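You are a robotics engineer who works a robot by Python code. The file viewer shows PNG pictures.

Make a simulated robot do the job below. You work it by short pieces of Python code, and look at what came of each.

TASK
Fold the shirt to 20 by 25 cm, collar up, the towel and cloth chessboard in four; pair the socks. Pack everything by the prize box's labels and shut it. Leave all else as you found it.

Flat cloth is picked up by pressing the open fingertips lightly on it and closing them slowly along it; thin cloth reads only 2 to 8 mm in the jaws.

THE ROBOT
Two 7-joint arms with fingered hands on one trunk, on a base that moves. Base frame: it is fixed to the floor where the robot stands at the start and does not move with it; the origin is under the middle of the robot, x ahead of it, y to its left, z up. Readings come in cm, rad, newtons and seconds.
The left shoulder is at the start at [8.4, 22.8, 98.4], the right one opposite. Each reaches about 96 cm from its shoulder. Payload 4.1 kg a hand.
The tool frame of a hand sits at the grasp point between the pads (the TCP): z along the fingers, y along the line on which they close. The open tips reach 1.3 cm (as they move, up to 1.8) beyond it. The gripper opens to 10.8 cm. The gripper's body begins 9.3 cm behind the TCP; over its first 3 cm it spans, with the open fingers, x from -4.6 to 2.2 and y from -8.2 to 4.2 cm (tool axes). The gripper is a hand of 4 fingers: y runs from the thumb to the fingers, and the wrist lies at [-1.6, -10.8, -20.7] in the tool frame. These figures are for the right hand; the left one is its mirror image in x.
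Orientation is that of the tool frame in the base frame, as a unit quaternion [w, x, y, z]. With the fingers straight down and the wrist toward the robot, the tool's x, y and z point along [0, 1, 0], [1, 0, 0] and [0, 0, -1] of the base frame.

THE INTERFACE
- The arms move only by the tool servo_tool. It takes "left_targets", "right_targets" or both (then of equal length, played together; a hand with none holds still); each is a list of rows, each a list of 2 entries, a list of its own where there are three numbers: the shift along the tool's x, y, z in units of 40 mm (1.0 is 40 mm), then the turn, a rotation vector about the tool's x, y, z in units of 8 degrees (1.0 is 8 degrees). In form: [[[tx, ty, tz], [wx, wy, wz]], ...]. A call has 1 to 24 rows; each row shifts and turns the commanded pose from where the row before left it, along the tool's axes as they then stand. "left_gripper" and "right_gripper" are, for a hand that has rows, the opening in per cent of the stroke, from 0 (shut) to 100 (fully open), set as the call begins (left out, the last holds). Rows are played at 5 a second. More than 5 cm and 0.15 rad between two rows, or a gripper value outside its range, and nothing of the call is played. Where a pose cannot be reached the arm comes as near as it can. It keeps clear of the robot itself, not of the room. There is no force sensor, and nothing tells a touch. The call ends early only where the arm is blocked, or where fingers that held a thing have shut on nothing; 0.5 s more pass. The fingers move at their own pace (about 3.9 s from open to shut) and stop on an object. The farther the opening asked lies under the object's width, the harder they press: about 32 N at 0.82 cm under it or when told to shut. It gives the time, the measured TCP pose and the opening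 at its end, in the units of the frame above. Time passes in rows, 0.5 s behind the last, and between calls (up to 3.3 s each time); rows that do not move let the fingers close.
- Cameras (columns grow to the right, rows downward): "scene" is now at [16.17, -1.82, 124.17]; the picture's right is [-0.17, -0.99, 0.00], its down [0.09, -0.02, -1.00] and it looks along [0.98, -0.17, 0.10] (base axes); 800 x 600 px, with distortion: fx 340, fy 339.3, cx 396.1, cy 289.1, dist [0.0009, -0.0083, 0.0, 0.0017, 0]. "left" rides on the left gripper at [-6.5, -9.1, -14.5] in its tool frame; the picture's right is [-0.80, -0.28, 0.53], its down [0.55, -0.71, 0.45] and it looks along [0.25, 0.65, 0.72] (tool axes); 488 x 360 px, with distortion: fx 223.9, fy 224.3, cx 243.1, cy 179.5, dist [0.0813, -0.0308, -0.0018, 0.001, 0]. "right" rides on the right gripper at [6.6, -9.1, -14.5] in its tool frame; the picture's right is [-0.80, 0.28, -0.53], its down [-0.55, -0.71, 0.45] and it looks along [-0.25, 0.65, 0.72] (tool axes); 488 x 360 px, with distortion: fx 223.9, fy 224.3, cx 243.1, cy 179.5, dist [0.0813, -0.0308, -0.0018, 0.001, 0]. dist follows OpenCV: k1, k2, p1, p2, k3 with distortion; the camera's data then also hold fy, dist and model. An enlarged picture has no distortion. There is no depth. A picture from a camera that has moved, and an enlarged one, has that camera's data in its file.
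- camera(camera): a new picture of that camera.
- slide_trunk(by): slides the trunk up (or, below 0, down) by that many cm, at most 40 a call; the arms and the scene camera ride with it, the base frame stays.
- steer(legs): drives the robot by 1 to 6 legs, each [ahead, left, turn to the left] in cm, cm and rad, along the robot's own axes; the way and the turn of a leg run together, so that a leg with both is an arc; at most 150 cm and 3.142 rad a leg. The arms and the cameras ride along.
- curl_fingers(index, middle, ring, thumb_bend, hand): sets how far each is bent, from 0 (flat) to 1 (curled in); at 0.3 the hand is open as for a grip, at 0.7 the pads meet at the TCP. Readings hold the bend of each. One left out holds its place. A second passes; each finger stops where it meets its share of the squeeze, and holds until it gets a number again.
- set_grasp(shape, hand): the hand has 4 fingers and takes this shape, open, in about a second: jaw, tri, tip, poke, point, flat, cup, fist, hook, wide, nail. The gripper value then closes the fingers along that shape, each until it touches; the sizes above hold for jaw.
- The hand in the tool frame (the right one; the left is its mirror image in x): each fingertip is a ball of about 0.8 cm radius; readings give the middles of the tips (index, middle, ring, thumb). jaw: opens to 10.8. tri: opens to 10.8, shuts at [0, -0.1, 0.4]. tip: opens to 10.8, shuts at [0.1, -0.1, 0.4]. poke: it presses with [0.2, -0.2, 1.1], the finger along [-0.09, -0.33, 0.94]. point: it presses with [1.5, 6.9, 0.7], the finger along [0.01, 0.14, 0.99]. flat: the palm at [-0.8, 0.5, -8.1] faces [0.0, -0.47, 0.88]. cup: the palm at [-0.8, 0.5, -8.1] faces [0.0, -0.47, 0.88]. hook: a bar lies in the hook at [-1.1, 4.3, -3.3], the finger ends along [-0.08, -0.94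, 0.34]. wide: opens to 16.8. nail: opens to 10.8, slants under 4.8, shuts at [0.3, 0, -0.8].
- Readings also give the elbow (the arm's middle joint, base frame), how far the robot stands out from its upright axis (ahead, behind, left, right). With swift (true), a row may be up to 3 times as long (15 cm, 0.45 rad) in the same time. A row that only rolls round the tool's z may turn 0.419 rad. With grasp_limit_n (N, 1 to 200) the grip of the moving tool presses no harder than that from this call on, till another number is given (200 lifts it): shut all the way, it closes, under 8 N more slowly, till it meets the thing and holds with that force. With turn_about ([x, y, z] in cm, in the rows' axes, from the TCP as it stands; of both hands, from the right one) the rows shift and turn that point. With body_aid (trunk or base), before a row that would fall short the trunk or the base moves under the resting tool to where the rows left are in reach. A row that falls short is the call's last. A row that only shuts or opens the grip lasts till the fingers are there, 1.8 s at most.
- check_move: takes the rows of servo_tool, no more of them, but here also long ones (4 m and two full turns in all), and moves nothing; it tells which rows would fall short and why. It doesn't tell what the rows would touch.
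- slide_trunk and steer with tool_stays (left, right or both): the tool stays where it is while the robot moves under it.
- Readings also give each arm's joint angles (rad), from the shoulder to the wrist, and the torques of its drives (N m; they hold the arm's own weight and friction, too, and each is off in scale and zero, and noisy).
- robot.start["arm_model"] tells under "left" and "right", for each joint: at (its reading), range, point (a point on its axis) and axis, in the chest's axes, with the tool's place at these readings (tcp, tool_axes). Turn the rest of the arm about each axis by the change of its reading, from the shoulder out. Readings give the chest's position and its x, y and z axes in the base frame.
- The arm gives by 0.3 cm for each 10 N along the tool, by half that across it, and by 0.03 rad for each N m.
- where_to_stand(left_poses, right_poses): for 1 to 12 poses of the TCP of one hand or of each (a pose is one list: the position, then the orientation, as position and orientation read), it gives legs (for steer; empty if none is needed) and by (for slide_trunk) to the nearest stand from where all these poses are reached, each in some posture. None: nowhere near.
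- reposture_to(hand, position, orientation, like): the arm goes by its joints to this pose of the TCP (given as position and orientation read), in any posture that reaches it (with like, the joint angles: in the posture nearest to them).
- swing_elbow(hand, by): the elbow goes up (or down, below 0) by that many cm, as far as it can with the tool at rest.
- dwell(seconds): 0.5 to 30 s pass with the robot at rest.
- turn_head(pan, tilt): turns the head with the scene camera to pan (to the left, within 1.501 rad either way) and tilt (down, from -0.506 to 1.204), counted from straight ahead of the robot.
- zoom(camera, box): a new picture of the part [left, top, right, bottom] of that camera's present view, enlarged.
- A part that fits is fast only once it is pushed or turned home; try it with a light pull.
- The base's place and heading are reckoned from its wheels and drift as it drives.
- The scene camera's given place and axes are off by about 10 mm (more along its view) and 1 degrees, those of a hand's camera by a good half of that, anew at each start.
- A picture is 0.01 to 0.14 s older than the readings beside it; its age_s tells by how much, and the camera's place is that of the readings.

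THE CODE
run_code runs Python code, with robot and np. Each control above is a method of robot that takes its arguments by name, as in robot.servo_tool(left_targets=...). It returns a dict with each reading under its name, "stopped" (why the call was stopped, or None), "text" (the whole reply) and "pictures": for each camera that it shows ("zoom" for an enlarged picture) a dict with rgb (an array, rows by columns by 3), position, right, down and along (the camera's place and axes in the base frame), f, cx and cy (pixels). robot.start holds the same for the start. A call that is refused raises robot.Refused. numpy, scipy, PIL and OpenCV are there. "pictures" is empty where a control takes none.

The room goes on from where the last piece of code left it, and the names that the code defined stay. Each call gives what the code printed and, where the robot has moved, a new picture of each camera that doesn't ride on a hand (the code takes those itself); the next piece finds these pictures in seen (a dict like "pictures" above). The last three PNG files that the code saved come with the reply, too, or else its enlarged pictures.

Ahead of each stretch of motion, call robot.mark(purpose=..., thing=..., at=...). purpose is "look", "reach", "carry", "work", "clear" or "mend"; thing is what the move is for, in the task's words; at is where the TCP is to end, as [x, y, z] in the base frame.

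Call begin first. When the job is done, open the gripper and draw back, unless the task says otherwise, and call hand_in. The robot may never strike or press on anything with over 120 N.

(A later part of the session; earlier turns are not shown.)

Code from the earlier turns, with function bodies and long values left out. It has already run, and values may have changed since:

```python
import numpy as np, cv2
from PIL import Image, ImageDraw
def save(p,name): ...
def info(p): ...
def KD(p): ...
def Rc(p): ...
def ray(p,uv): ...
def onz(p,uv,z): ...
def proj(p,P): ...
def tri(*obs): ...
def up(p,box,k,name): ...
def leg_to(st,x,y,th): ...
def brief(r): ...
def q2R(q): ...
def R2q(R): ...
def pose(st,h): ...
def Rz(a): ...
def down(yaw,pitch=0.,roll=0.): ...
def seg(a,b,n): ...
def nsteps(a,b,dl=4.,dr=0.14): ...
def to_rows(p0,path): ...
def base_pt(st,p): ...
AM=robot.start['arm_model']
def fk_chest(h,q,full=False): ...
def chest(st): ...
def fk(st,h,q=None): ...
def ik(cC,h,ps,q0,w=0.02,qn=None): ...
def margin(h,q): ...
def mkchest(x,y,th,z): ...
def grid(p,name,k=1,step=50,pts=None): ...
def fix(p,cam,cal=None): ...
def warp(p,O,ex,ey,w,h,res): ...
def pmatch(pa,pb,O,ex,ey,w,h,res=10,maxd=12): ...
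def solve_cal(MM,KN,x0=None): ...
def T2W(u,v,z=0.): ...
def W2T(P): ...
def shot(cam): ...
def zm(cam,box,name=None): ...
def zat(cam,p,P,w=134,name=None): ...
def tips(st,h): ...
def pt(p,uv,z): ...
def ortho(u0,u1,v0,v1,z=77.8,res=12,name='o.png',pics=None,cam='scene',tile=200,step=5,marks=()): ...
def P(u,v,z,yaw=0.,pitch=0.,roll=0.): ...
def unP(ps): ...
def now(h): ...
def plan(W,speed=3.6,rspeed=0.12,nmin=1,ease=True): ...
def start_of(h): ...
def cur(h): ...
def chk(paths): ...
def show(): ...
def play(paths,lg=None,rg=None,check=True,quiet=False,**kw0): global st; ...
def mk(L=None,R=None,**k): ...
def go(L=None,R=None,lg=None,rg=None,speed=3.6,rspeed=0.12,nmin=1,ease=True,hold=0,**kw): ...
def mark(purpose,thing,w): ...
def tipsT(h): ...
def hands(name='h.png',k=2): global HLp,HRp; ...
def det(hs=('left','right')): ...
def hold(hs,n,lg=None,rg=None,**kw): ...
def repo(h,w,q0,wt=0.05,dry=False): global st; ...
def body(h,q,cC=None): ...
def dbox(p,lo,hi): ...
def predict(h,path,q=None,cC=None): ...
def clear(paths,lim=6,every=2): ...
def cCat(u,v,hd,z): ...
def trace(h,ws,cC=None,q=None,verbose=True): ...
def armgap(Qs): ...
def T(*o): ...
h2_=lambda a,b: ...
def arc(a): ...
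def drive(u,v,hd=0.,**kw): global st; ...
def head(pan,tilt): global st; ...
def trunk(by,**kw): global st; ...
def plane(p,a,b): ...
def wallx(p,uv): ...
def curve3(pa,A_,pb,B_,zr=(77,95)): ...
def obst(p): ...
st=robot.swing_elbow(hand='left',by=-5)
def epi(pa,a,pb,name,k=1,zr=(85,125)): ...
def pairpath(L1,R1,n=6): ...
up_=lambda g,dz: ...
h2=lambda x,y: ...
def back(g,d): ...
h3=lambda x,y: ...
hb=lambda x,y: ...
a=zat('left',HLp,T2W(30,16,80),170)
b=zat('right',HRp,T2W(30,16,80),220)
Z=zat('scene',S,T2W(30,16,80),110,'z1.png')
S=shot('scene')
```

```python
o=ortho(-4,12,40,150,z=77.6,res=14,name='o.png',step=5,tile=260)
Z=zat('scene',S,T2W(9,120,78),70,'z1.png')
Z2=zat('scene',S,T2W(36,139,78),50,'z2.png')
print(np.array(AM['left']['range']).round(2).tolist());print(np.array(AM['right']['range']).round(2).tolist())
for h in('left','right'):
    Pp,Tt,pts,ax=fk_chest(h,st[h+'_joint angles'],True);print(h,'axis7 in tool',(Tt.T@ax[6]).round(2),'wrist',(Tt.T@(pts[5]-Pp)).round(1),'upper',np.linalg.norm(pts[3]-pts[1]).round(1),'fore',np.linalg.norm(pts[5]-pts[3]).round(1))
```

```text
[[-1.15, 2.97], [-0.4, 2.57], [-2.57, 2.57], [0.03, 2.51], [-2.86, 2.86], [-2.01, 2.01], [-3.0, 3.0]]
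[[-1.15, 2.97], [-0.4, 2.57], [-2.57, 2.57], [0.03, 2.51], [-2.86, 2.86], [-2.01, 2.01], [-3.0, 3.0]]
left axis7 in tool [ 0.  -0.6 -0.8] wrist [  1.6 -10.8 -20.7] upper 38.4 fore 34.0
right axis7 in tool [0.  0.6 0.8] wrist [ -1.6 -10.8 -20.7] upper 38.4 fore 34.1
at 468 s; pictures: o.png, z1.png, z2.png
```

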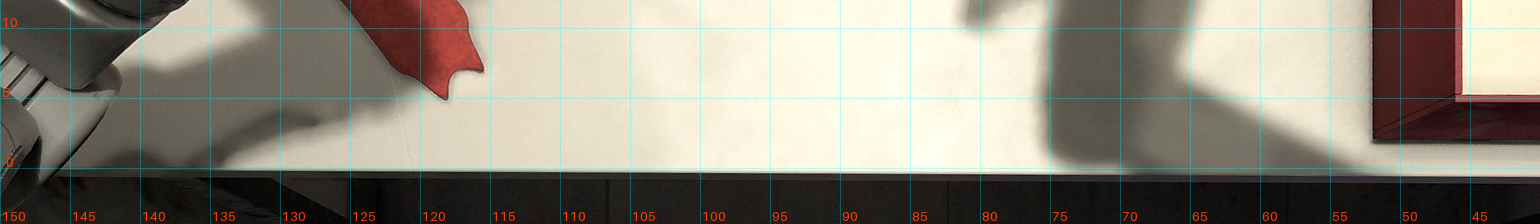

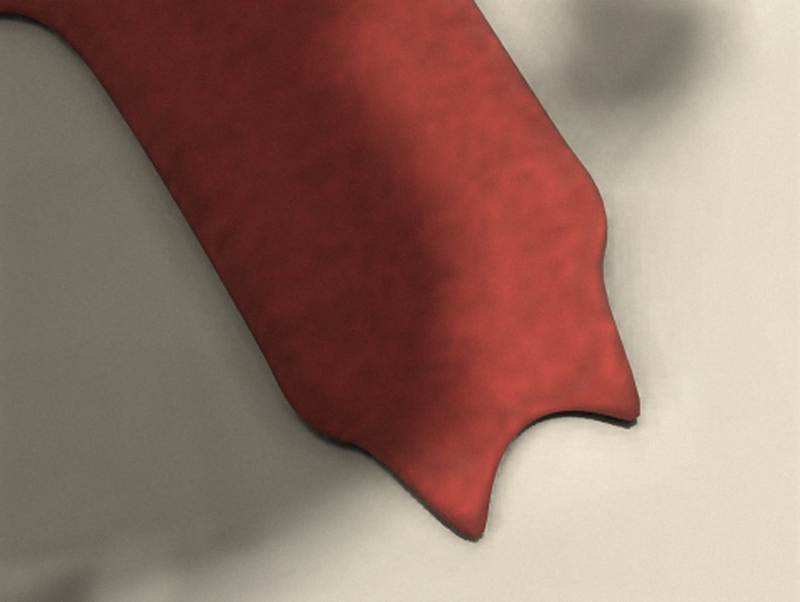

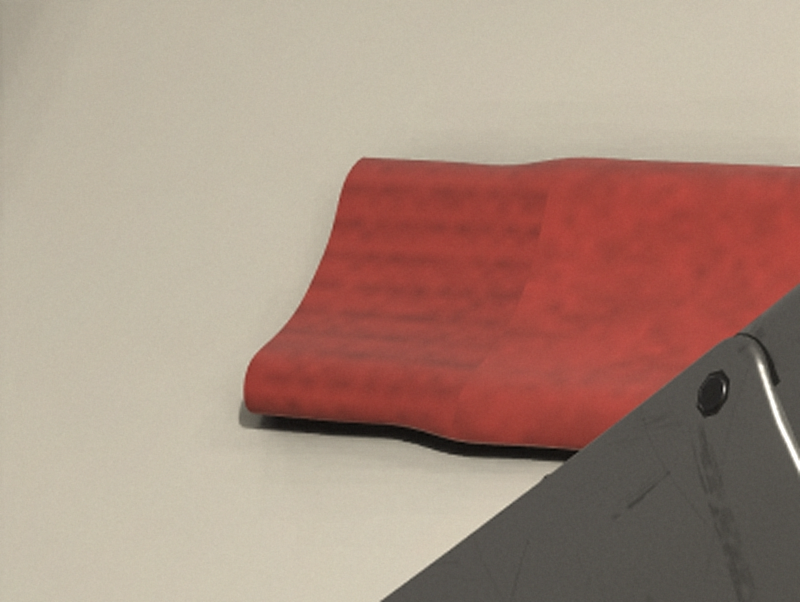

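```python
cC0=chest(st)
LA=(17,138.5);RA=(9.3,119.4);LB=(36.3,137);RB=(23.6,118.8)
for bv in (98.2,92,86):
    cC=cCat(-30.6,bv,-1.7,129.5);print('base v',bv)
    l0=tuple(now('left')+np.array([0,bv-98.2,0,0,0,0]));r0=tuple(now('right')+np.array([0,bv-98.2,0,0,0,0]))
    trace('left',[l0,(33,125,92,0,0,0),LB+(79.5,0,0,0)],cC)
    trace('right',[r0,(22,105,92,20,0,0),RB+(79.5,29,0,0)],cC)
    trace('left',[l0,(20,125,92,0,0,0),LA+(79.5,8,0,0)],cC)
    trace('right',[r0,(14,105,92,25,0,0),RA+(79.5,39,0,0)],cC)
```

```text
base v 98.2
left err 0.00 margin 0.27 end q [ 0.34  0.8  -0.59  1.54  0.48 -0.88  0.66] elbow [ -7. 147. 104.] {('upper', 'leftwall'): (-1.9, 7), ('fore', 'leftwall'): (0.4, 8)}
right err 0.00 margin 0.12 end q [ 0.87  0.02 -1.46  1.35  0.24 -1.1   1.21] elbow [  5.  80. 104.] {}
left err 0.00 margin 0.14 end q [-0.17  0.9  -0.45  2.03  0.17 -0.98  0.96] elbow [-25. 151. 105.] {('upper', 'leftwall'): (-6.2, 7), ('upper', 'handle'): (-6.5, 8), ('fore', 'leftwall'): (-3.2, 8), ('fore', 'handle'): (-0.1, 8)}
right err 0.00 margin 0.08 end q [ 0.75  0.06 -1.61  1.67  0.1  -1.25  1.24] elbow [  2.  77. 101.] {}
base v 92
left err 0.00 margin 0.26 end q [ 0.33  0.85 -0.52  1.46  0.61 -0.81  0.51] elbow [ -8. 142. 106.] {('upper', 'leftwall'): (2.1, 7)}
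right err 0.00 margin 0.12 end q [ 0.94 -0.15 -1.49  1.13  0.29 -1.04  1.24] elbow [  5.  80. 106.] {}
left err 0.00 margin 0.14 end q [-0.23  0.93 -0.31  1.96  0.31 -0.87  0.82] elbow [-27. 146. 106.] {('upper', 'leftwall'): (-1.6, 7), ('upper', 'handle'): (-7.5, 9), ('fore', 'leftwall'): (1.1, 8), ('fore', 'handle'): (-1.6, 9)}
right err 0.00 margin 0.09 end q [ 0.82 -0.1  -1.63  1.49  0.16 -1.21  1.28] elbow [  2.  78. 103.] {}
base v 86
left err 0.00 margin 0.25 end q [ 0.33  0.89 -0.47  1.35  0.76 -0.76  0.34] elbow [ -8. 137. 107.] {}
right err 0.01 margin 0.05 end q [ 1.01 -0.35 -1.52  0.82  0.37 -0.93  1.23] elbow [  3.  82. 109.] {}
left err 0.00 margin 0.14 end q [-0.26  0.96 -0.21  1.87  0.46 -0.79  0.66] elbow [-27. 141. 107.] {('upper', 'handle'): (-3.9, 8), ('fore', 'handle'): (-0.7, 10)}
right err 0.00 margin 0.09 end q [ 0.88 -0.26 -1.65  1.26  0.22 -1.14  1.3 ] elbow [  1.  78. 105.] {}
at 468 s; pictures: none, as the robot has not moved
```

```python
def rollposes(toe,fd):
    out=[];d=np.radians(fd);p0=np.array(toe,float);e=np.array([np.cos(d),np.sin(d)]);e2=np.array([np.cos(d+np.radians(57)),np.sin(d+np.radians(57))])
    heel=p0+15.3*e
    for s,hd in ((2,fd-180),(8,fd-180),(15,fd-180+25),(22,fd-180+57),(28,fd-180+57)):
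        x=p0+s*e if s<15.3 else heel+(s-15.3)*e2
        out+=[(x[0],x[1],81,hd,-40,0),(x[0],x[1],83.5,hd,45,0)]
    return out
for bv in (92,):
  cC=cCat(-30.6,bv,-1.7,129.5)
  l0=tuple(now('left')+np.array([0,bv-98.2,0,0,0,0]))
  for toe,fd in (((30,88),80),((32,88),100),((26,92),80),((36,92),120),((22,92),60)):
    print(toe,fd,end=' ');ws=rollposes(toe,fd)
    trace('left',[l0]+ws,cC)
```

```text
(30, 88) 80 left err 0.01 margin 0.10 end q [-0.16  0.21  0.09  1.94  1.4  -0.85 -1.14] elbow [-26. 124.  92.] {}
(32, 88) 100 left err 0.01 margin 0.00 end q [-0.39  0.26 -0.4   2.04  0.22 -0.15 -0.12] elbow [-35. 124.  94.] {}
(26, 92) 80 left err 0.01 margin 0.06 end q [-0.24  0.19  0.21  1.98  1.49 -0.97 -1.21] elbow [-29. 124.  92.] {}
(36, 92) 120 left err 0.02 margin 0.00 end q [-0.58 -0.24 -0.32  1.96 -0.35 -0.05  0.03] elbow [-39. 105.  96.] {}
(22, 92) 60 left err 0.01 margin 0.19 end q [ 0.03  0.34  0.25  1.64  1.7  -1.31 -1.34] elbow [-18. 129.  94.] {}
at 468 s; pictures: none, as the robot has not moved
```

```python
for hd,ro in ((-61,0),(-61,12),(-45,0),(-45,10)):
    g=(23.6,118.9,79.15,hd,1,ro)
    p=mk(L=[(24,112,90,hd*0.75,2,ro-3),up_(g,2.5),g,up_(g,2.5),(28,108,82,hd+20,1,ro/2),(37.5,87.5,81,hd+58,1,0)]);print(hd,ro,chk(p));Q=clear(p)
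    print([W2T(fk(st,'left',q)[2][3]).round(0).tolist() for q in Q['left'][2:7]])
p=mk(R=[(23,100,95,10,2,0),(23.6,118.9,82,29,1,0),(23.6,118.9,79.2,29,1,0),(28,108,82,50,1,0),(37.5,87.5,81,87,1,0)]);print(chk(p));Q=clear(p)
```

```text
-61 0 (True, 'every row is in reach')
 clear left {('upper', 'leftwall'): (-4.6, 8), ('fore', 'leftwall'): (-0.7, 8)} end q [ 0.69 -0.06 -0.83  1.1  -0.08 -1.19  1.04] min margin 0.27
[[-4.0, 145.0, 105.0], [-6.0, 149.0, 108.0], [-7.0, 150.0, 109.0], [-7.0, 149.0, 108.0], [-6.0, 143.0, 102.0]]
-61 12 (True, 'every row is in reach')
 clear left {('upper', 'leftwall'): (-5.5, 8), ('fore', 'leftwall'): (-1.3, 8)} end q [ 0.72 -0.02 -0.9   1.12 -0.02 -1.19  1.1 ] min margin 0.27
[[-3.0, 145.0, 105.0], [-6.0, 149.0, 108.0], [-8.0, 151.0, 110.0], [-7.0, 150.0, 108.0], [-5.0, 144.0, 104.0]]
-45 0 (True, 'every row is in reach')
 clear left {('upper', 'leftwall'): (-4.1, 6), ('fore', 'leftwall'): (-0.0, 6)} end q [ 0.74 -0.12 -0.86  0.99 -0.14 -1.32  1.33] min margin 0.28
[[-8.0, 148.0, 105.0], [-9.0, 150.0, 107.0], [-9.0, 148.0, 106.0], [-7.0, 142.0, 101.0], [-5.0, 134.0, 98.0]]
-45 10 (True, 'every row is in reach')
 clear left {('upper', 'leftwall'): (-3.9, 8), ('fore', 'leftwall'): (0.5, 8)} end q [ 0.75 -0.1  -0.9   1.   -0.11 -1.32  1.36] min margin 0.27
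[[-4.0, 143.0, 104.0], [-7.0, 147.0, 106.0], [-9.0, 149.0, 107.0], [-9.0, 148.0, 105.0], [-6.0, 141.0, 101.0]]
(False, 'right hand would fall short: row 8, 9, 10, 11, 12, 13, 14, 15, 16, 17, 18, 19 (row 8: the arm would meet the other arm; short by 0.6 cm and 0.0 rad; another posture of the arm reaches the last pose; with body_aid the robot looks for a place from which the rows are in reach)')
 clear right {} end q [ 1.06  0.54 -1.27  1.12  1.87 -0.86 -1.07] min margin 0.13
at 468 s; pictures: scene
```

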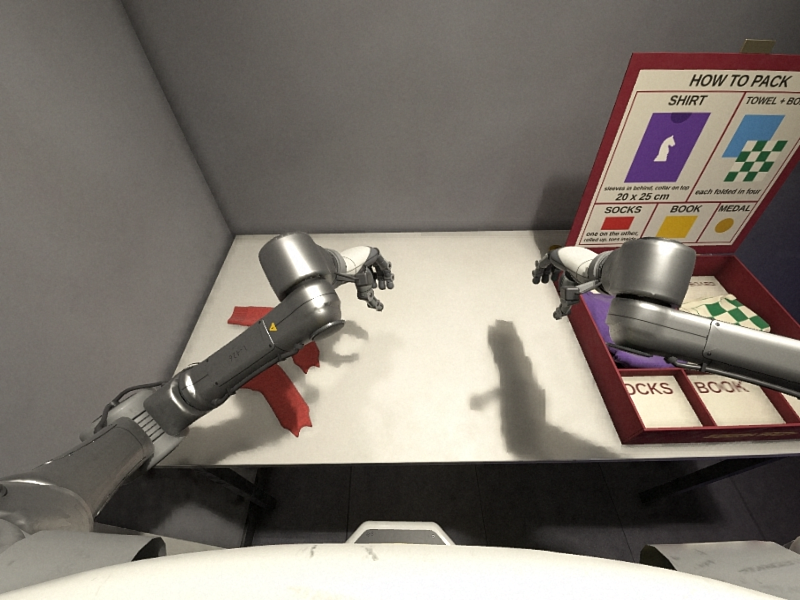

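```python
mark('reach','socks',(23.8,119,79.2))
drive(-30.6,87.5)
o=ortho(0,48,108,150,z=78.1,res=22,name='o.png',step=2,tile=134)
g=(24,119.1,79.2,29,1,0)
p=mk(L=[(27,105,103,-10,3,-12),(31,122,104,-5,3,-8),(33,131,104,0,3,-5)],R=[(23,82,98,10,3,0),(23.6,108,90,22,2,0),up_(g,3)]);print(chk(p));Q=clear(p);armgap(Q)
print([W2T(fk(st,'left',q)[2][3]).round(0).tolist() for q in Q['left'][-4:]])
```

```text
t 469.4 stopped None base [-30.83  87.71] -0.003 chest 129.6
  left [ 24.27  90.68  99.96 -12.28   4.02 -19.74] err [0. 0. 0.] w 3.44 elbow [ -3. 126. 100.] q [ 0.49  0.48 -0.72  2.25  0.39 -1.46  1.04]
  right [ 23.95  58.67 100.01   5.54   4.86   0.11] err [0. 0. 0.] w 6.85 elbow [-10.  29. 120.] q [ 0.5   1.26 -0.86  2.37  0.45 -1.18  1.22]
(True, 'every row is in reach')
 clear left {('upper', 'leftwall'): (2.4, 18), ('fore', 'leftwall'): (4.3, 18)} end q [ 0.35  1.04 -0.19  1.95  0.87 -1.26  0.58] min margin 0.22
 clear right {} end q [ 1.01 -0.25 -1.46  1.    0.33 -1.03  1.24] min margin 0.13
 arm gap (10.5, 'cam', 'wrist', 7)
[[-8.0, 140.0, 110.0], [-9.0, 142.0, 111.0], [-10.0, 143.0, 112.0], [-10.0, 143.0, 113.0]]
at 469 s; pictures: scene, o.png
```

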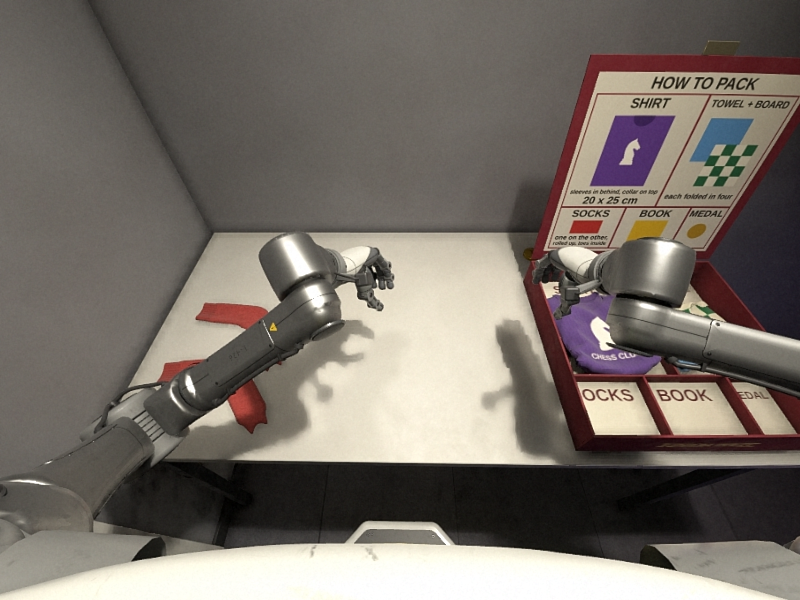

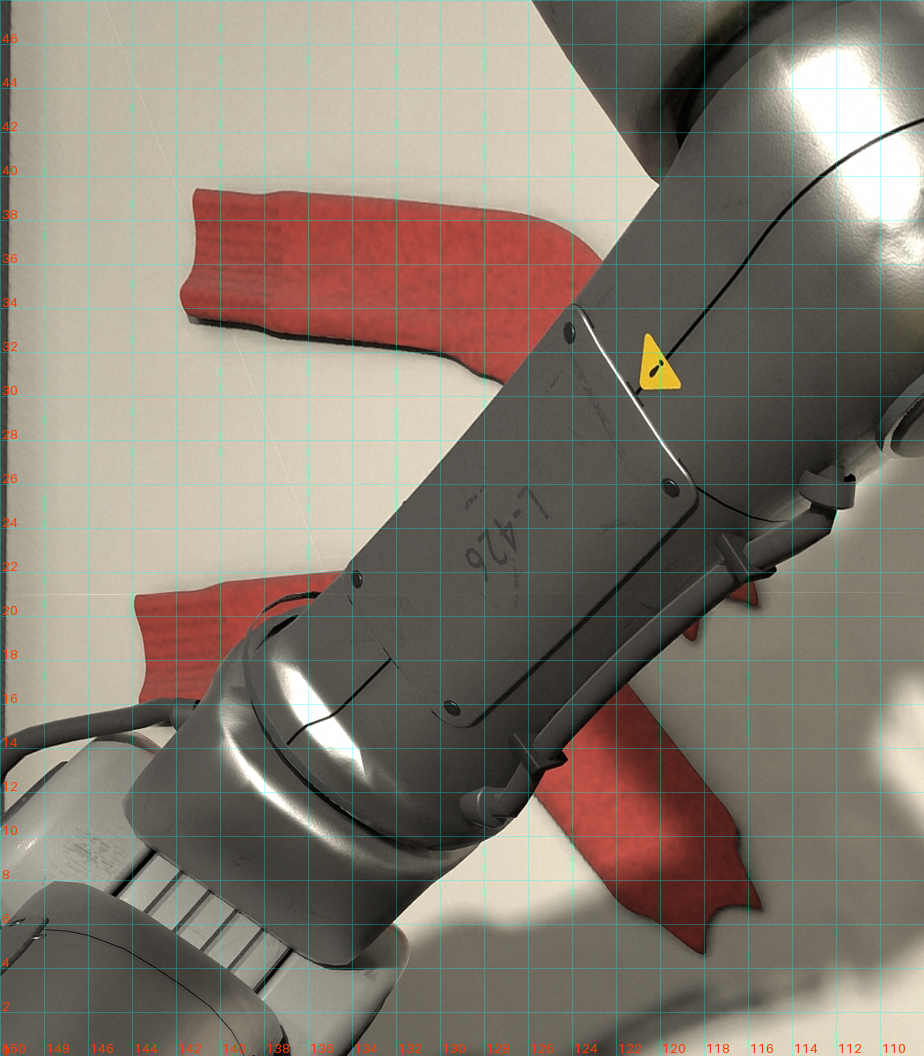

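```python
g=(23.6,118.9,79.15,-58,1,0)
p=mk(L=[(24,108,93,-35,2,-8),up_(g,2.6)],speed=3.4);print(chk(p));Q=clear(p,every=1)
print([W2T(fk(st,'left',q)[2][3]).round(0).tolist() for q in Q['left'][-4:]])
```

```text
(True, 'every row is in reach')
 clear left {('upper', 'leftwall'): (3.0, 10), ('fore', 'leftwall'): (5.6, 11)} end q [ 0.3   1.03 -0.67  1.86  1.27 -0.81 -0.47] min margin 0.25
[[-11.0, 142.0, 110.0], [-12.0, 142.0, 110.0], [-12.0, 142.0, 111.0], [-12.0, 142.0, 110.0]]
at 469 s; pictures: scene
```

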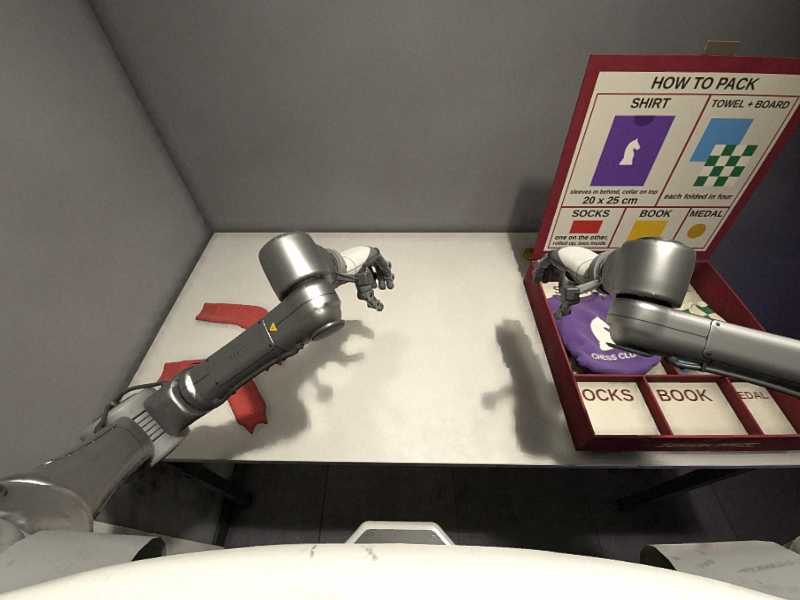

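```python
l0=tuple(now('left'))
for g in ((24,119.1,79.2,29,1,0),(9.5,119.6,79.2,39,1,0),(9.5,119.6,79.2,20,1,0)):
    ws=[l0,(g[0],110,92,g[3]*0.6,0,0),g,(g[0]+4,g[1]+1,88,g[3],0,0),(26,114,102,0,5,0),(24,104,111,-50,5,0),(22,104,108,-75,0,0),(25.6,88,93,-55,-5,0),(38,83.5,81,-20,-10,0)]
    trace('left',ws)
ws=[l0]
toe=np.array([40,83.]);e=np.array([np.cos(np.radians(160)),np.sin(np.radians(160))]);e2=np.array([np.cos(np.radians(103)),np.sin(np.radians(103))]);heel=toe+15.3*e
for s,hd in ((2,-20),(8,-20),(15,-48),(22,-77),(28,-77)):
    x=toe+s*e if s<15.3 else heel+(s-15.3)*e2
    ws+=[(x[0],x[1],81,hd,-40,0),(x[0],x[1],83.5,hd,45,0)]
trace('left',ws)
```

```text
left err 0.00 margin 0.12 end q [ 0.8   0.13 -0.91  1.18  0.42 -1.18  0.67] elbow [  6. 110. 104.] {}
left err 0.01 margin 0.00 end q [ 0.76  0.08 -0.8   1.16  0.35 -1.21  0.59] elbow [  5. 108. 103.] {}
left err 0.03 margin 0.00 end q [ 0.71 -0.01 -0.64  1.13  0.23 -1.23  0.47] elbow [  3. 106. 102.] {}
left err 1.46 margin 0.27 end q [ 0.95  0.95 -1.96  1.59  0.84  0.84  0.12] elbow [  4. 137. 118.] {}
at 469 s; pictures: none, as the robot has not moved
```

```python
def rp(toe,fd,bend=-57,p0=-30,p1=45):
    toe=np.array(toe,float);U=lambda a:np.array([np.cos(np.radians(a)),np.sin(np.radians(a))]);heel=toe+15.3*U(fd);ws=[]
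    for s,hd in ((3,fd-180),(9,fd-180),(15,fd-180+bend/2),(22,fd-180+bend),(28,fd-180+bend)):
        x=toe+s*U(fd) if s<15.3 else heel+(s-15.3)*U(fd+bend)
        ws+=[(x[0],x[1],81,hd,p0,0),(x[0],x[1],83.5,hd,p1,0)]
    return ws,heel.round(0),(heel+16.3*U(fd+bend)).round(0)
for toe,fd in (((32,86),150),((30,84),135),((28,84),120),((34,90),150),((34,92),165),((30,90),135)):
    ws,heel,cuff=rp(toe,fd);print(toe,fd,heel,cuff,end=' ');trace('left',[l0]+ws)
for ws in ([(20,112,90,20,0,0),(12,119,84,35,0,0),(9.5,119.6,79.2,39,1,0),(12,120,84,35,0,0),(22,118,96,20,0,0)],
           [(20,112,90,20,0,0),(12,119,84,35,0,0),(9.5,119.6,79.2,39,1,8),(12,120,84,35,0,8),(22,118,96,20,0,0)]):
    trace('left',[l0]+ws)
```

```text
(32, 86) 150 [19. 94.] [ 18. 110.] left err 0.01 margin 0.27 end q [ 0.21  0.74 -0.37  1.54  2.22 -1.2  -1.61] elbow [-13. 136. 102.] {}
(30, 84) 135 [19. 95.] [ 23. 111.] left err 0.02 margin 0.27 end q [ 0.44  0.61 -0.34  1.17  2.14 -1.61 -1.67] elbow [ -4. 131. 102.] {}
(28, 84) 120 [20. 97.] [ 28. 112.] left err 1.05 margin 0.00 end q [ 0.88  0.43 -0.44  0.37  1.98 -2.01 -2.05] elbow [  9. 121. 110.] {}
(34, 90) 150 [21. 98.] [ 20. 114.] left err 0.01 margin 0.27 end q [ 0.29  0.81 -0.44  1.39  2.35 -1.26 -1.71] elbow [-10. 137. 105.] {}
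(34, 92) 165 [19. 96.] [ 14. 111.] left err 0.01 margin 0.27 end q [ 0.67  1.17 -1.75  1.75  0.69  0.79  0.09] elbow [ -6. 143. 118.] {('upper', 'leftwall'): (1.3, 51)}
(30, 90) 135 [ 19. 101.] [ 23. 117.] left err 0.02 margin 0.27 end q [ 0.47  0.66 -0.32  1.03  2.17 -1.73 -1.75] elbow [ -3. 132. 104.] {}
left err 0.00 margin 0.18 end q [ 0.25  0.81 -0.53  2.31  0.26 -1.71  1.19] elbow [-12. 137. 104.] {('upper', 'handle'): (2.8, 9)}
left err 0.00 margin 0.20 end q [ 0.24  0.77 -0.5   2.31  0.24 -1.73  1.15] elbow [-12. 136. 103.] {}
at 469 s; pictures: none, as the robot has not moved
```

```python
g=(24.3,119.05,79.2,29,1,0)
mark('reach','socks',g)
p=mk(L=[(24,108,92,12,2,-6),up_(g,3.2)],speed=3.4);print(chk(p));Q=clear(p,every=1)
play(p,lg=38)
hands()
a=zat('left',HLp,T2W(23,118.5,78),170,'z2.png')
o=ortho(14,32,110,128,z=78.1,res=36,name='o.png',step=2,pics=[a],marks=[tuple(x[:2]) for x in tipsT('left')])
```

```text
(True, 'every row is in reach')
 clear left {} end q [ 0.16  0.66 -0.63  1.95 -0.01 -1.45  1.29] min margin 0.24
t 472.5 stopped None base [-30.83  87.73] -0.003 chest 129.61
  left [ 24.29 119.11  82.37  28.9    0.83   0.01] err [-0.01  0.06 -0.03] w 3.95 elbow [-15. 133.  99.] q [ 0.16  0.65 -0.62  1.96 -0.01 -1.46  1.29]
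  right [ 23.96  58.93 100.07   5.63   4.95  -0.13] err [0. 0. 0.] w 6.85 elbow [-10.  29. 120.] q [ 0.5   1.26 -0.86  2.37  0.45 -1.18  1.22]
at 473 s; pictures: scene, h.png, z2.png, o.png
```

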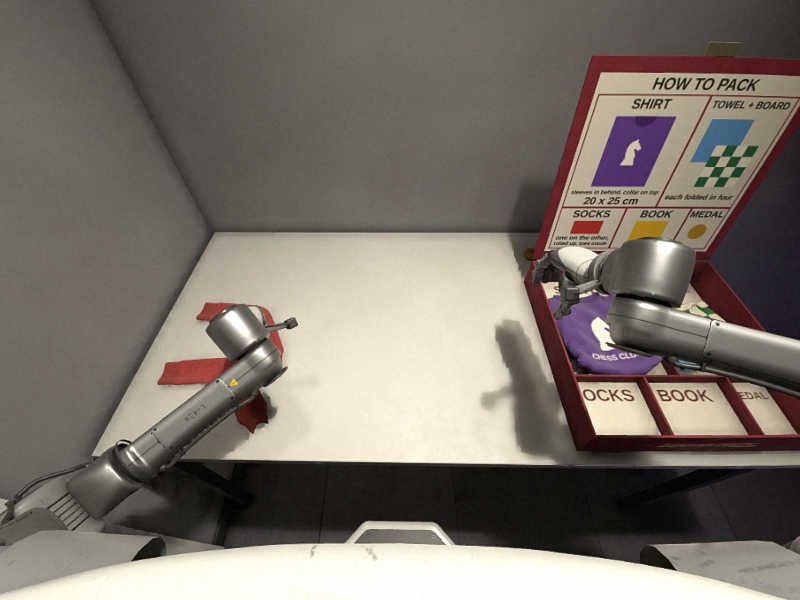

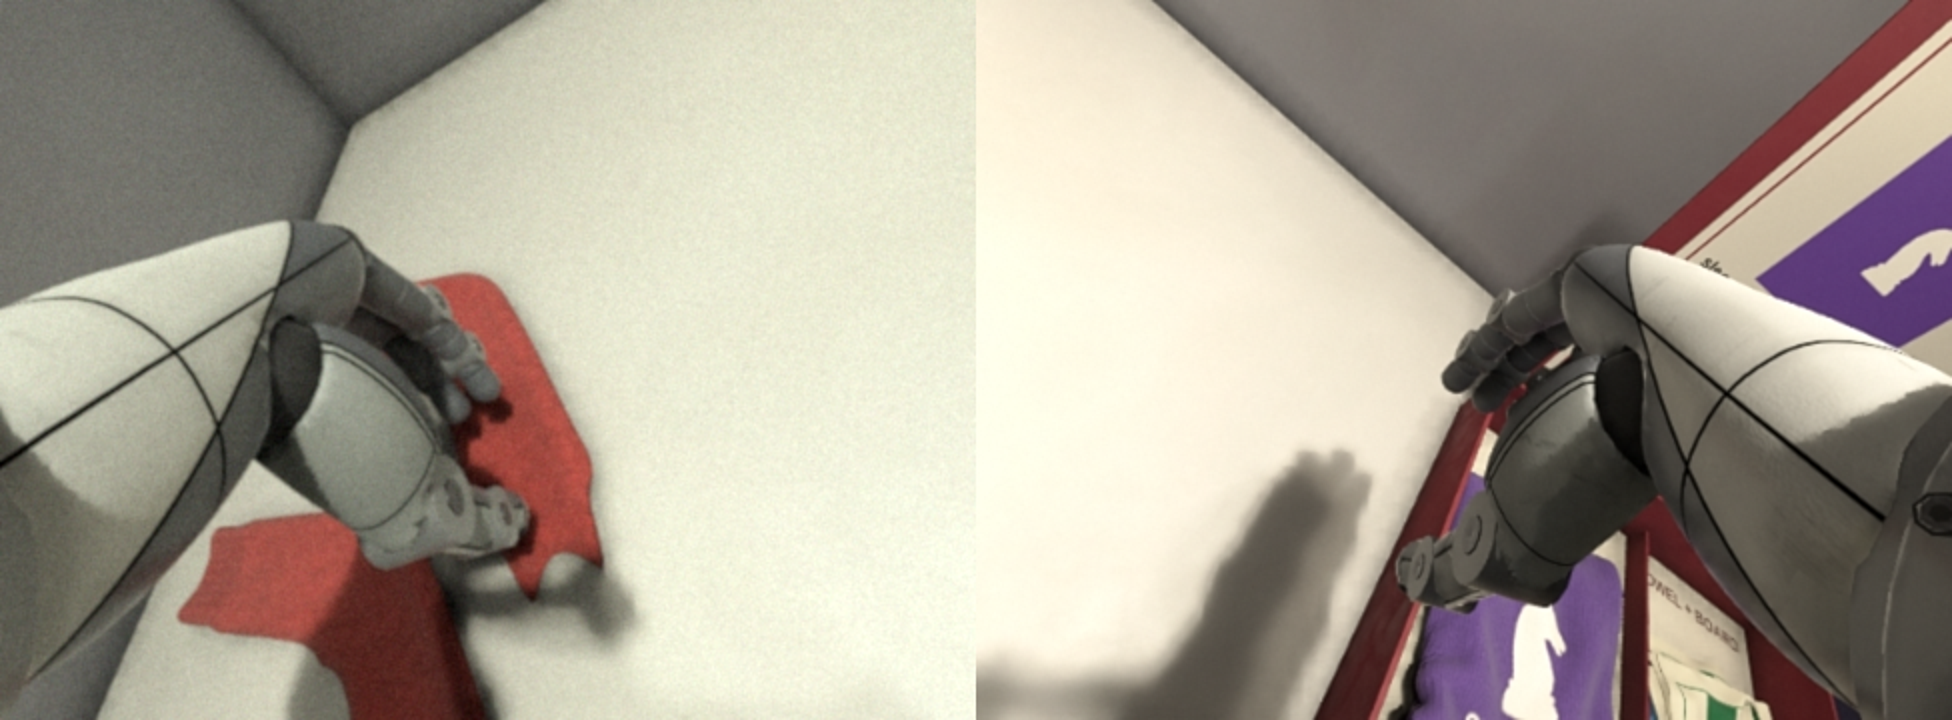

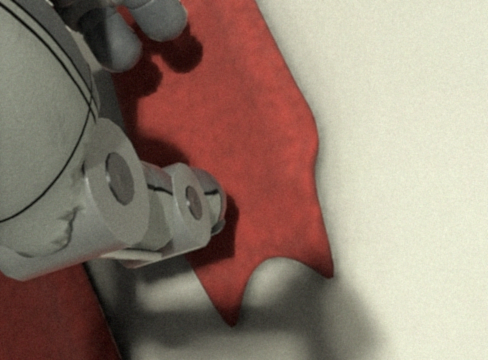

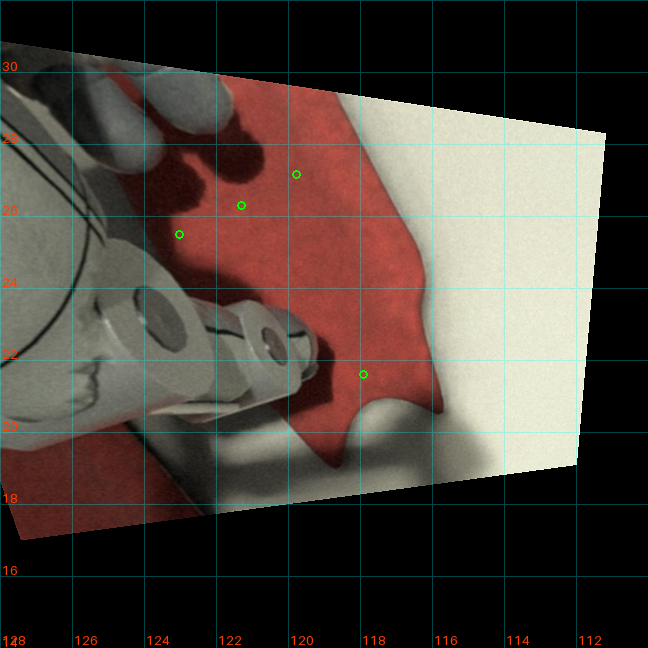

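```python
g=(24.45,119.15,79.15,29,1,0)
go(L=[up_(g,1.4),g],speed=1.2,quiet=True)
print(now('left'),st['left_width'],tipsT('left'))
def gather(h,g,n,d=0.25,rows=None):
    pp={h:[P(*back(g,d*min(k,n))) for k in range(1,(rows or n+3)+1)]}
    try: play(pp,check=False,quiet=True,**{('lg' if h=='left' else 'rg'):0})
    except RuntimeError as e: print(e)
    print(now(h),st[h+'_width'],st[h+'_bend'])
gather('left',g,6)
c=cur('left')
mark('carry','socks',(31,87,81))
go(L=[(c[0]+0.5,c[1]+0.3,82,29,1,0),(c[0]+3,c[1]+1.5,87,27,1,0)],speed=2.0,quiet=True)
hands()
S=shot('scene');Z=zat('scene',S,T2W(30,124,82),170,'z1.png')
```

```text
[ 24.4  119.23  79.38  28.83   0.83   0.01] 4.01 [[ 27.27 119.87  79.06]
 [ 26.41 121.41  79.05]
 [ 25.6  123.13  79.33]
 [ 21.71 118.02  79.09]]
[ 23.21 118.44  79.45  28.83   0.99  -0.01] 0.0 [0.68, 0.7, 0.72, 0.7]
at 480 s; pictures: scene, h.png, z1.png
```

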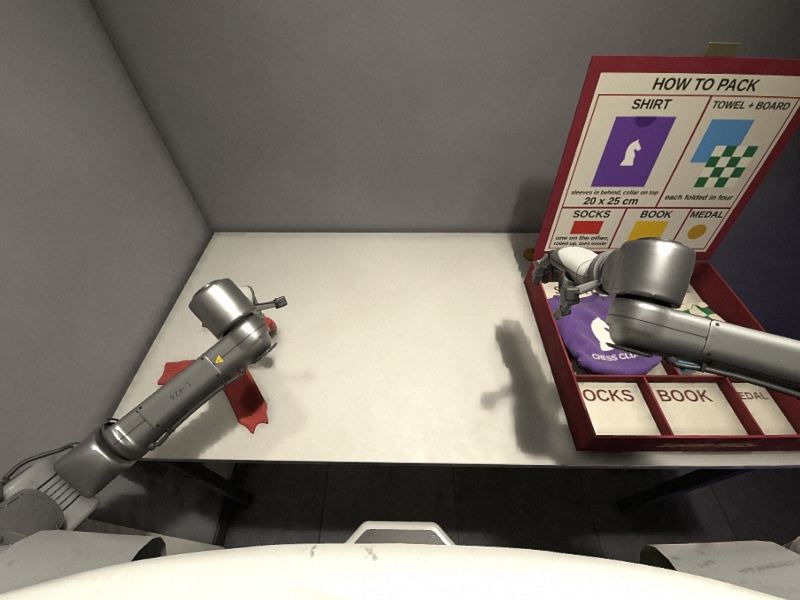

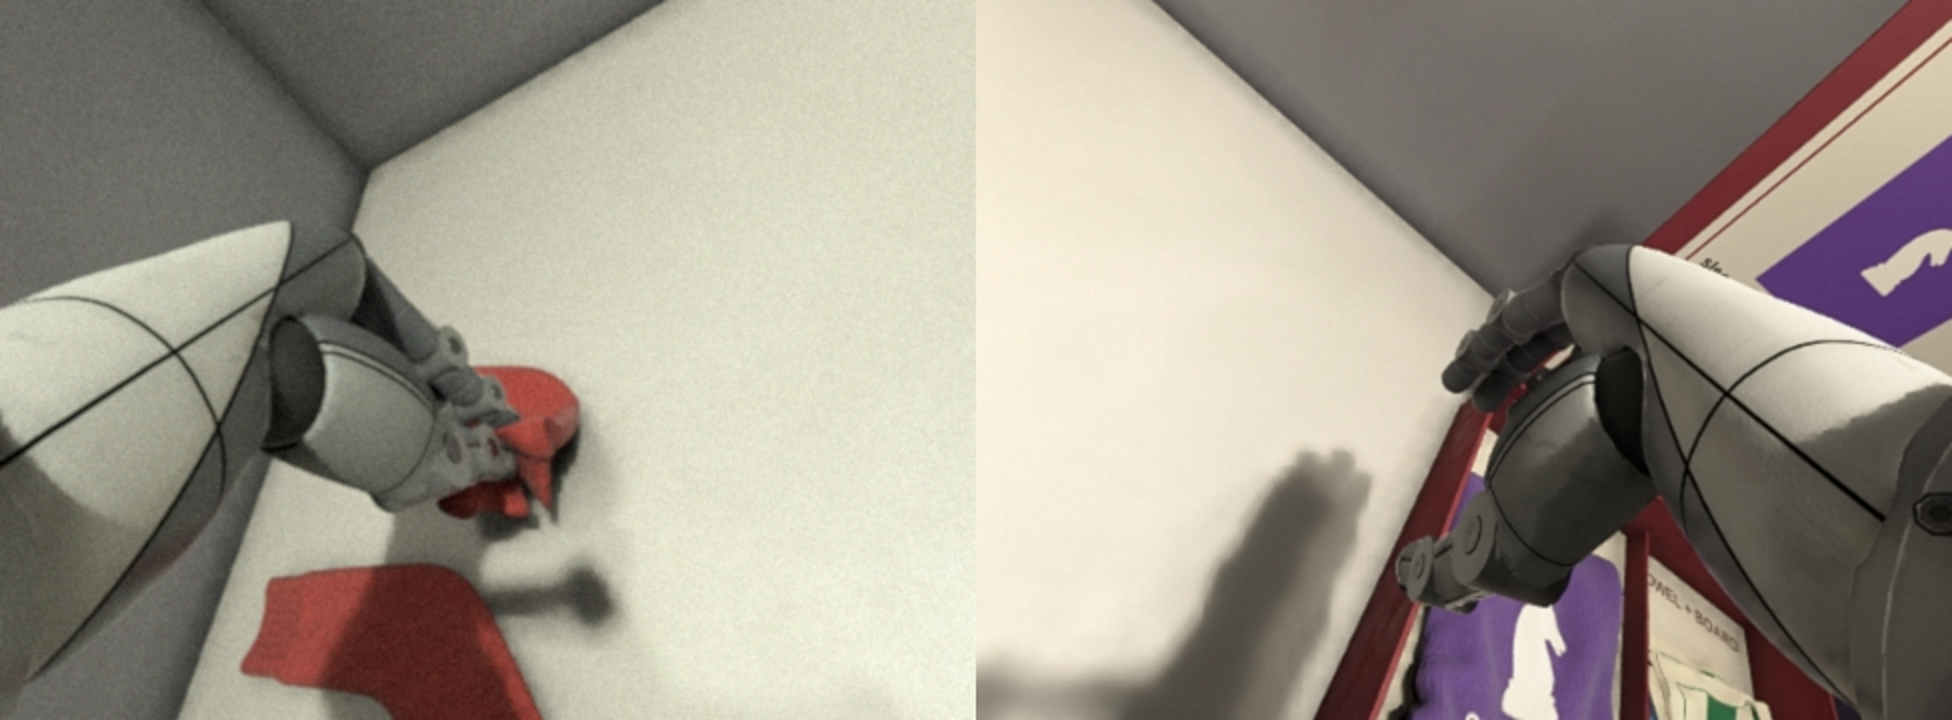

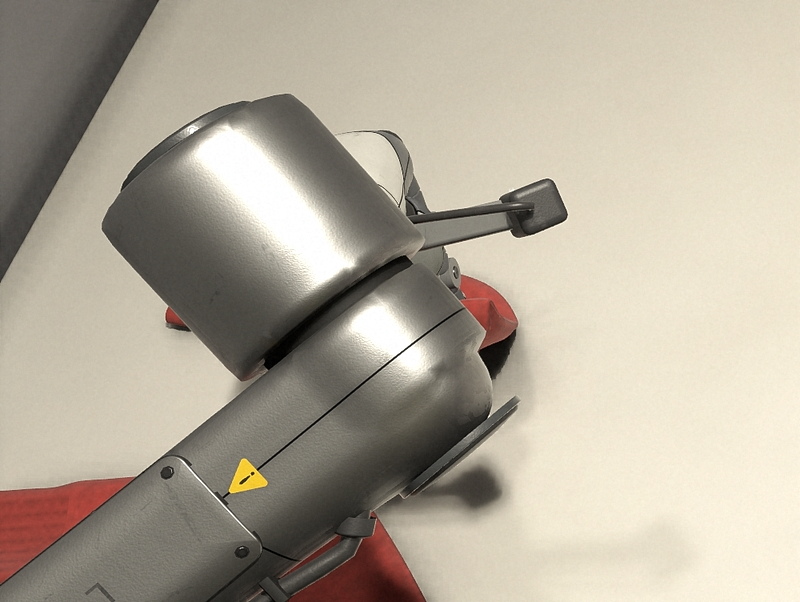

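```python
p=mk(L=[(31,119,98,18,3,0),(31,111,108,-5,5,0),(25,101,112,-45,5,0)],speed=3.0);print(chk(p));Q=clear(p,every=1)
p['left']+=[p['left'][-1]]*3
play(p)
hands()
S=shot('scene');Z=zat('scene',S,T2W(25,101,96),240,'z1.png')
```

```text
(True, 'every row is in reach')
 clear left {} end q [ 0.7   0.79 -0.45  2.34  1.02 -1.52  0.45] min margin 0.17
t 488.4 stopped None base [-30.83  87.73] -0.003 chest 129.59
  left [ 25.02 101.21 111.98 -45.02   4.68  -0.1 ] err [ 0.02  0.21 -0.02] w 0.0 elbow [  2. 135. 112.] q [ 0.7   0.81 -0.45  2.35  1.03 -1.51  0.46]
  right [ 23.97  58.92 100.06   5.63   4.95  -0.13] err [0. 0. 0.] w 6.85 elbow [-10.  29. 120.] q [ 0.5   1.26 -0.86  2.37  0.45 -1.18  1.22]
at 490 s; pictures: scene, h.png, z1.png
```

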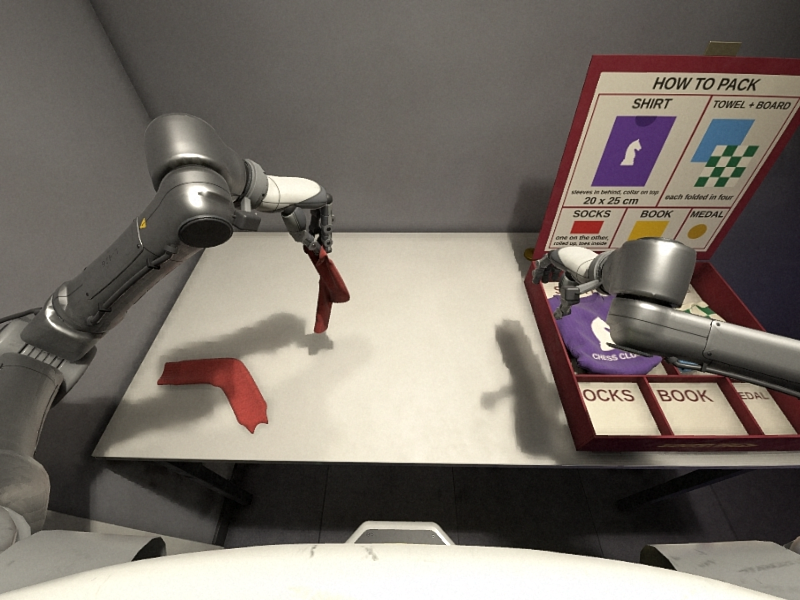

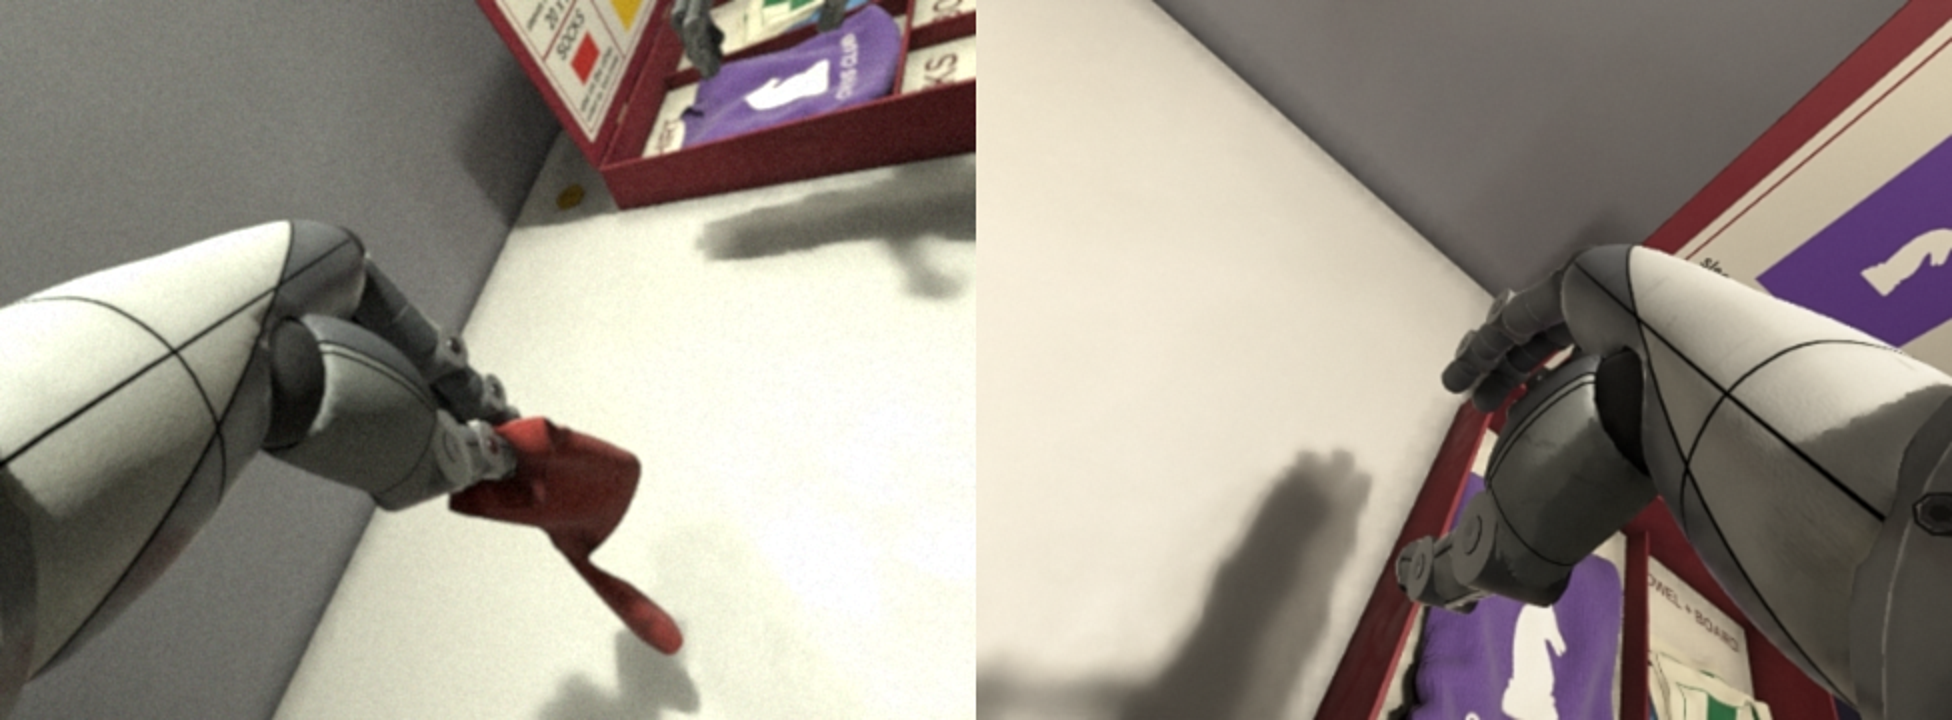

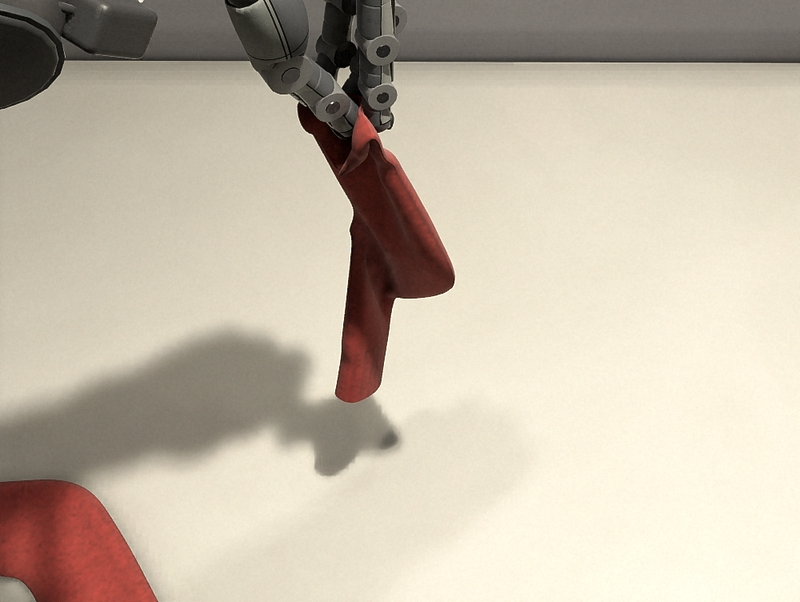

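```python
print('cuff',T((Z,(357,401)),(HLp,h2(678,652))),'heel',T((Z,(453,285)),(HLp,h2(640,465))))
LAY=[(23,108,107,-36,3,0),(23,104.5,102.8,-33,0,0),(23.5,97.5,95.5,-31,-3,0),(25.3,92.5,89,-30,-6,0),(29,89.8,84,-30,-10,0),(33,87.6,80.8,-30,-14,0)]
p=mk(L=LAY,speed=2.4);print(chk(p),len(p['left']));Q=clear(p,every=1)
ws,heel,cuff=rp((37,85.4),150);trace('left',[LAY[-1]]+ws,None,Q['left'][-1])
```

```text
cuff (array([ 23.55, 105.65,  86.51]), array([0.43, 0.43])) heel (array([23.87, 97.22, 99.24]), array([0.21, 0.21]))
(True, 'every row is in reach') 21
 clear left {} end q [ 0.72  0.26 -0.93  1.42  0.53 -1.27  0.52] min margin 0.11
left err 0.01 margin 0.46 end q [ 0.33  0.68 -0.39  1.38  2.21 -1.24 -1.62] elbow [ -8. 134. 102.] {}
at 494 s; pictures: scene
```

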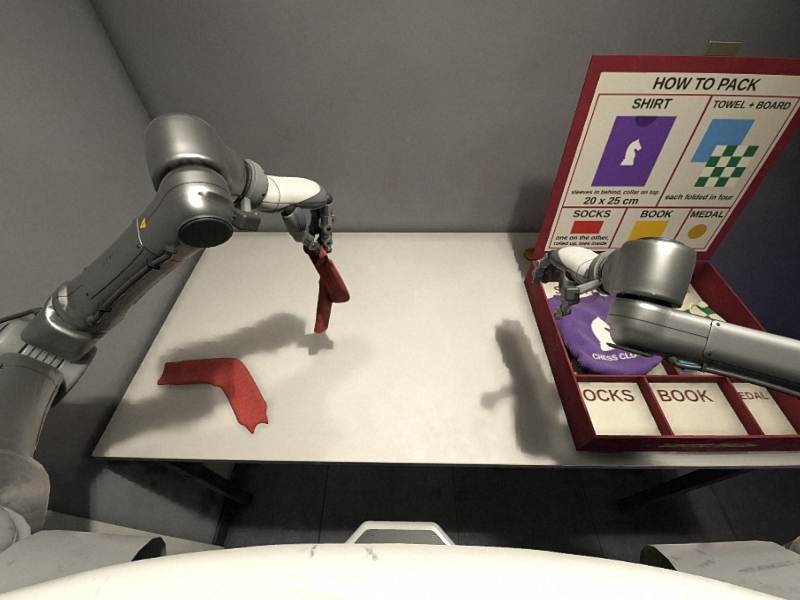

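```python
play(p)
hands()
o=ortho(10,46,76,120,z=78.1,res=22,name='o.png',step=2,tile=160)
```

```text
t 502.5 stopped None base [-30.83  87.73] -0.003 chest 129.59
  left [ 33.02  87.67  80.79 -30.33 -14.13  -0.21] err [ 0.02  0.07 -0.01] w 0.0 elbow [  4. 116. 103.] q [ 0.72  0.27 -0.93  1.44  0.54 -1.28  0.53]
  right [ 23.94  58.9  100.08   5.62   5.03  -0.05] err [0. 0. 0.] w 6.85 elbow [-10.  29. 120.] q [ 0.5   1.26 -0.86  2.38  0.45 -1.18  1.22]
at 505 s; pictures: scene, h.png, o.png
```

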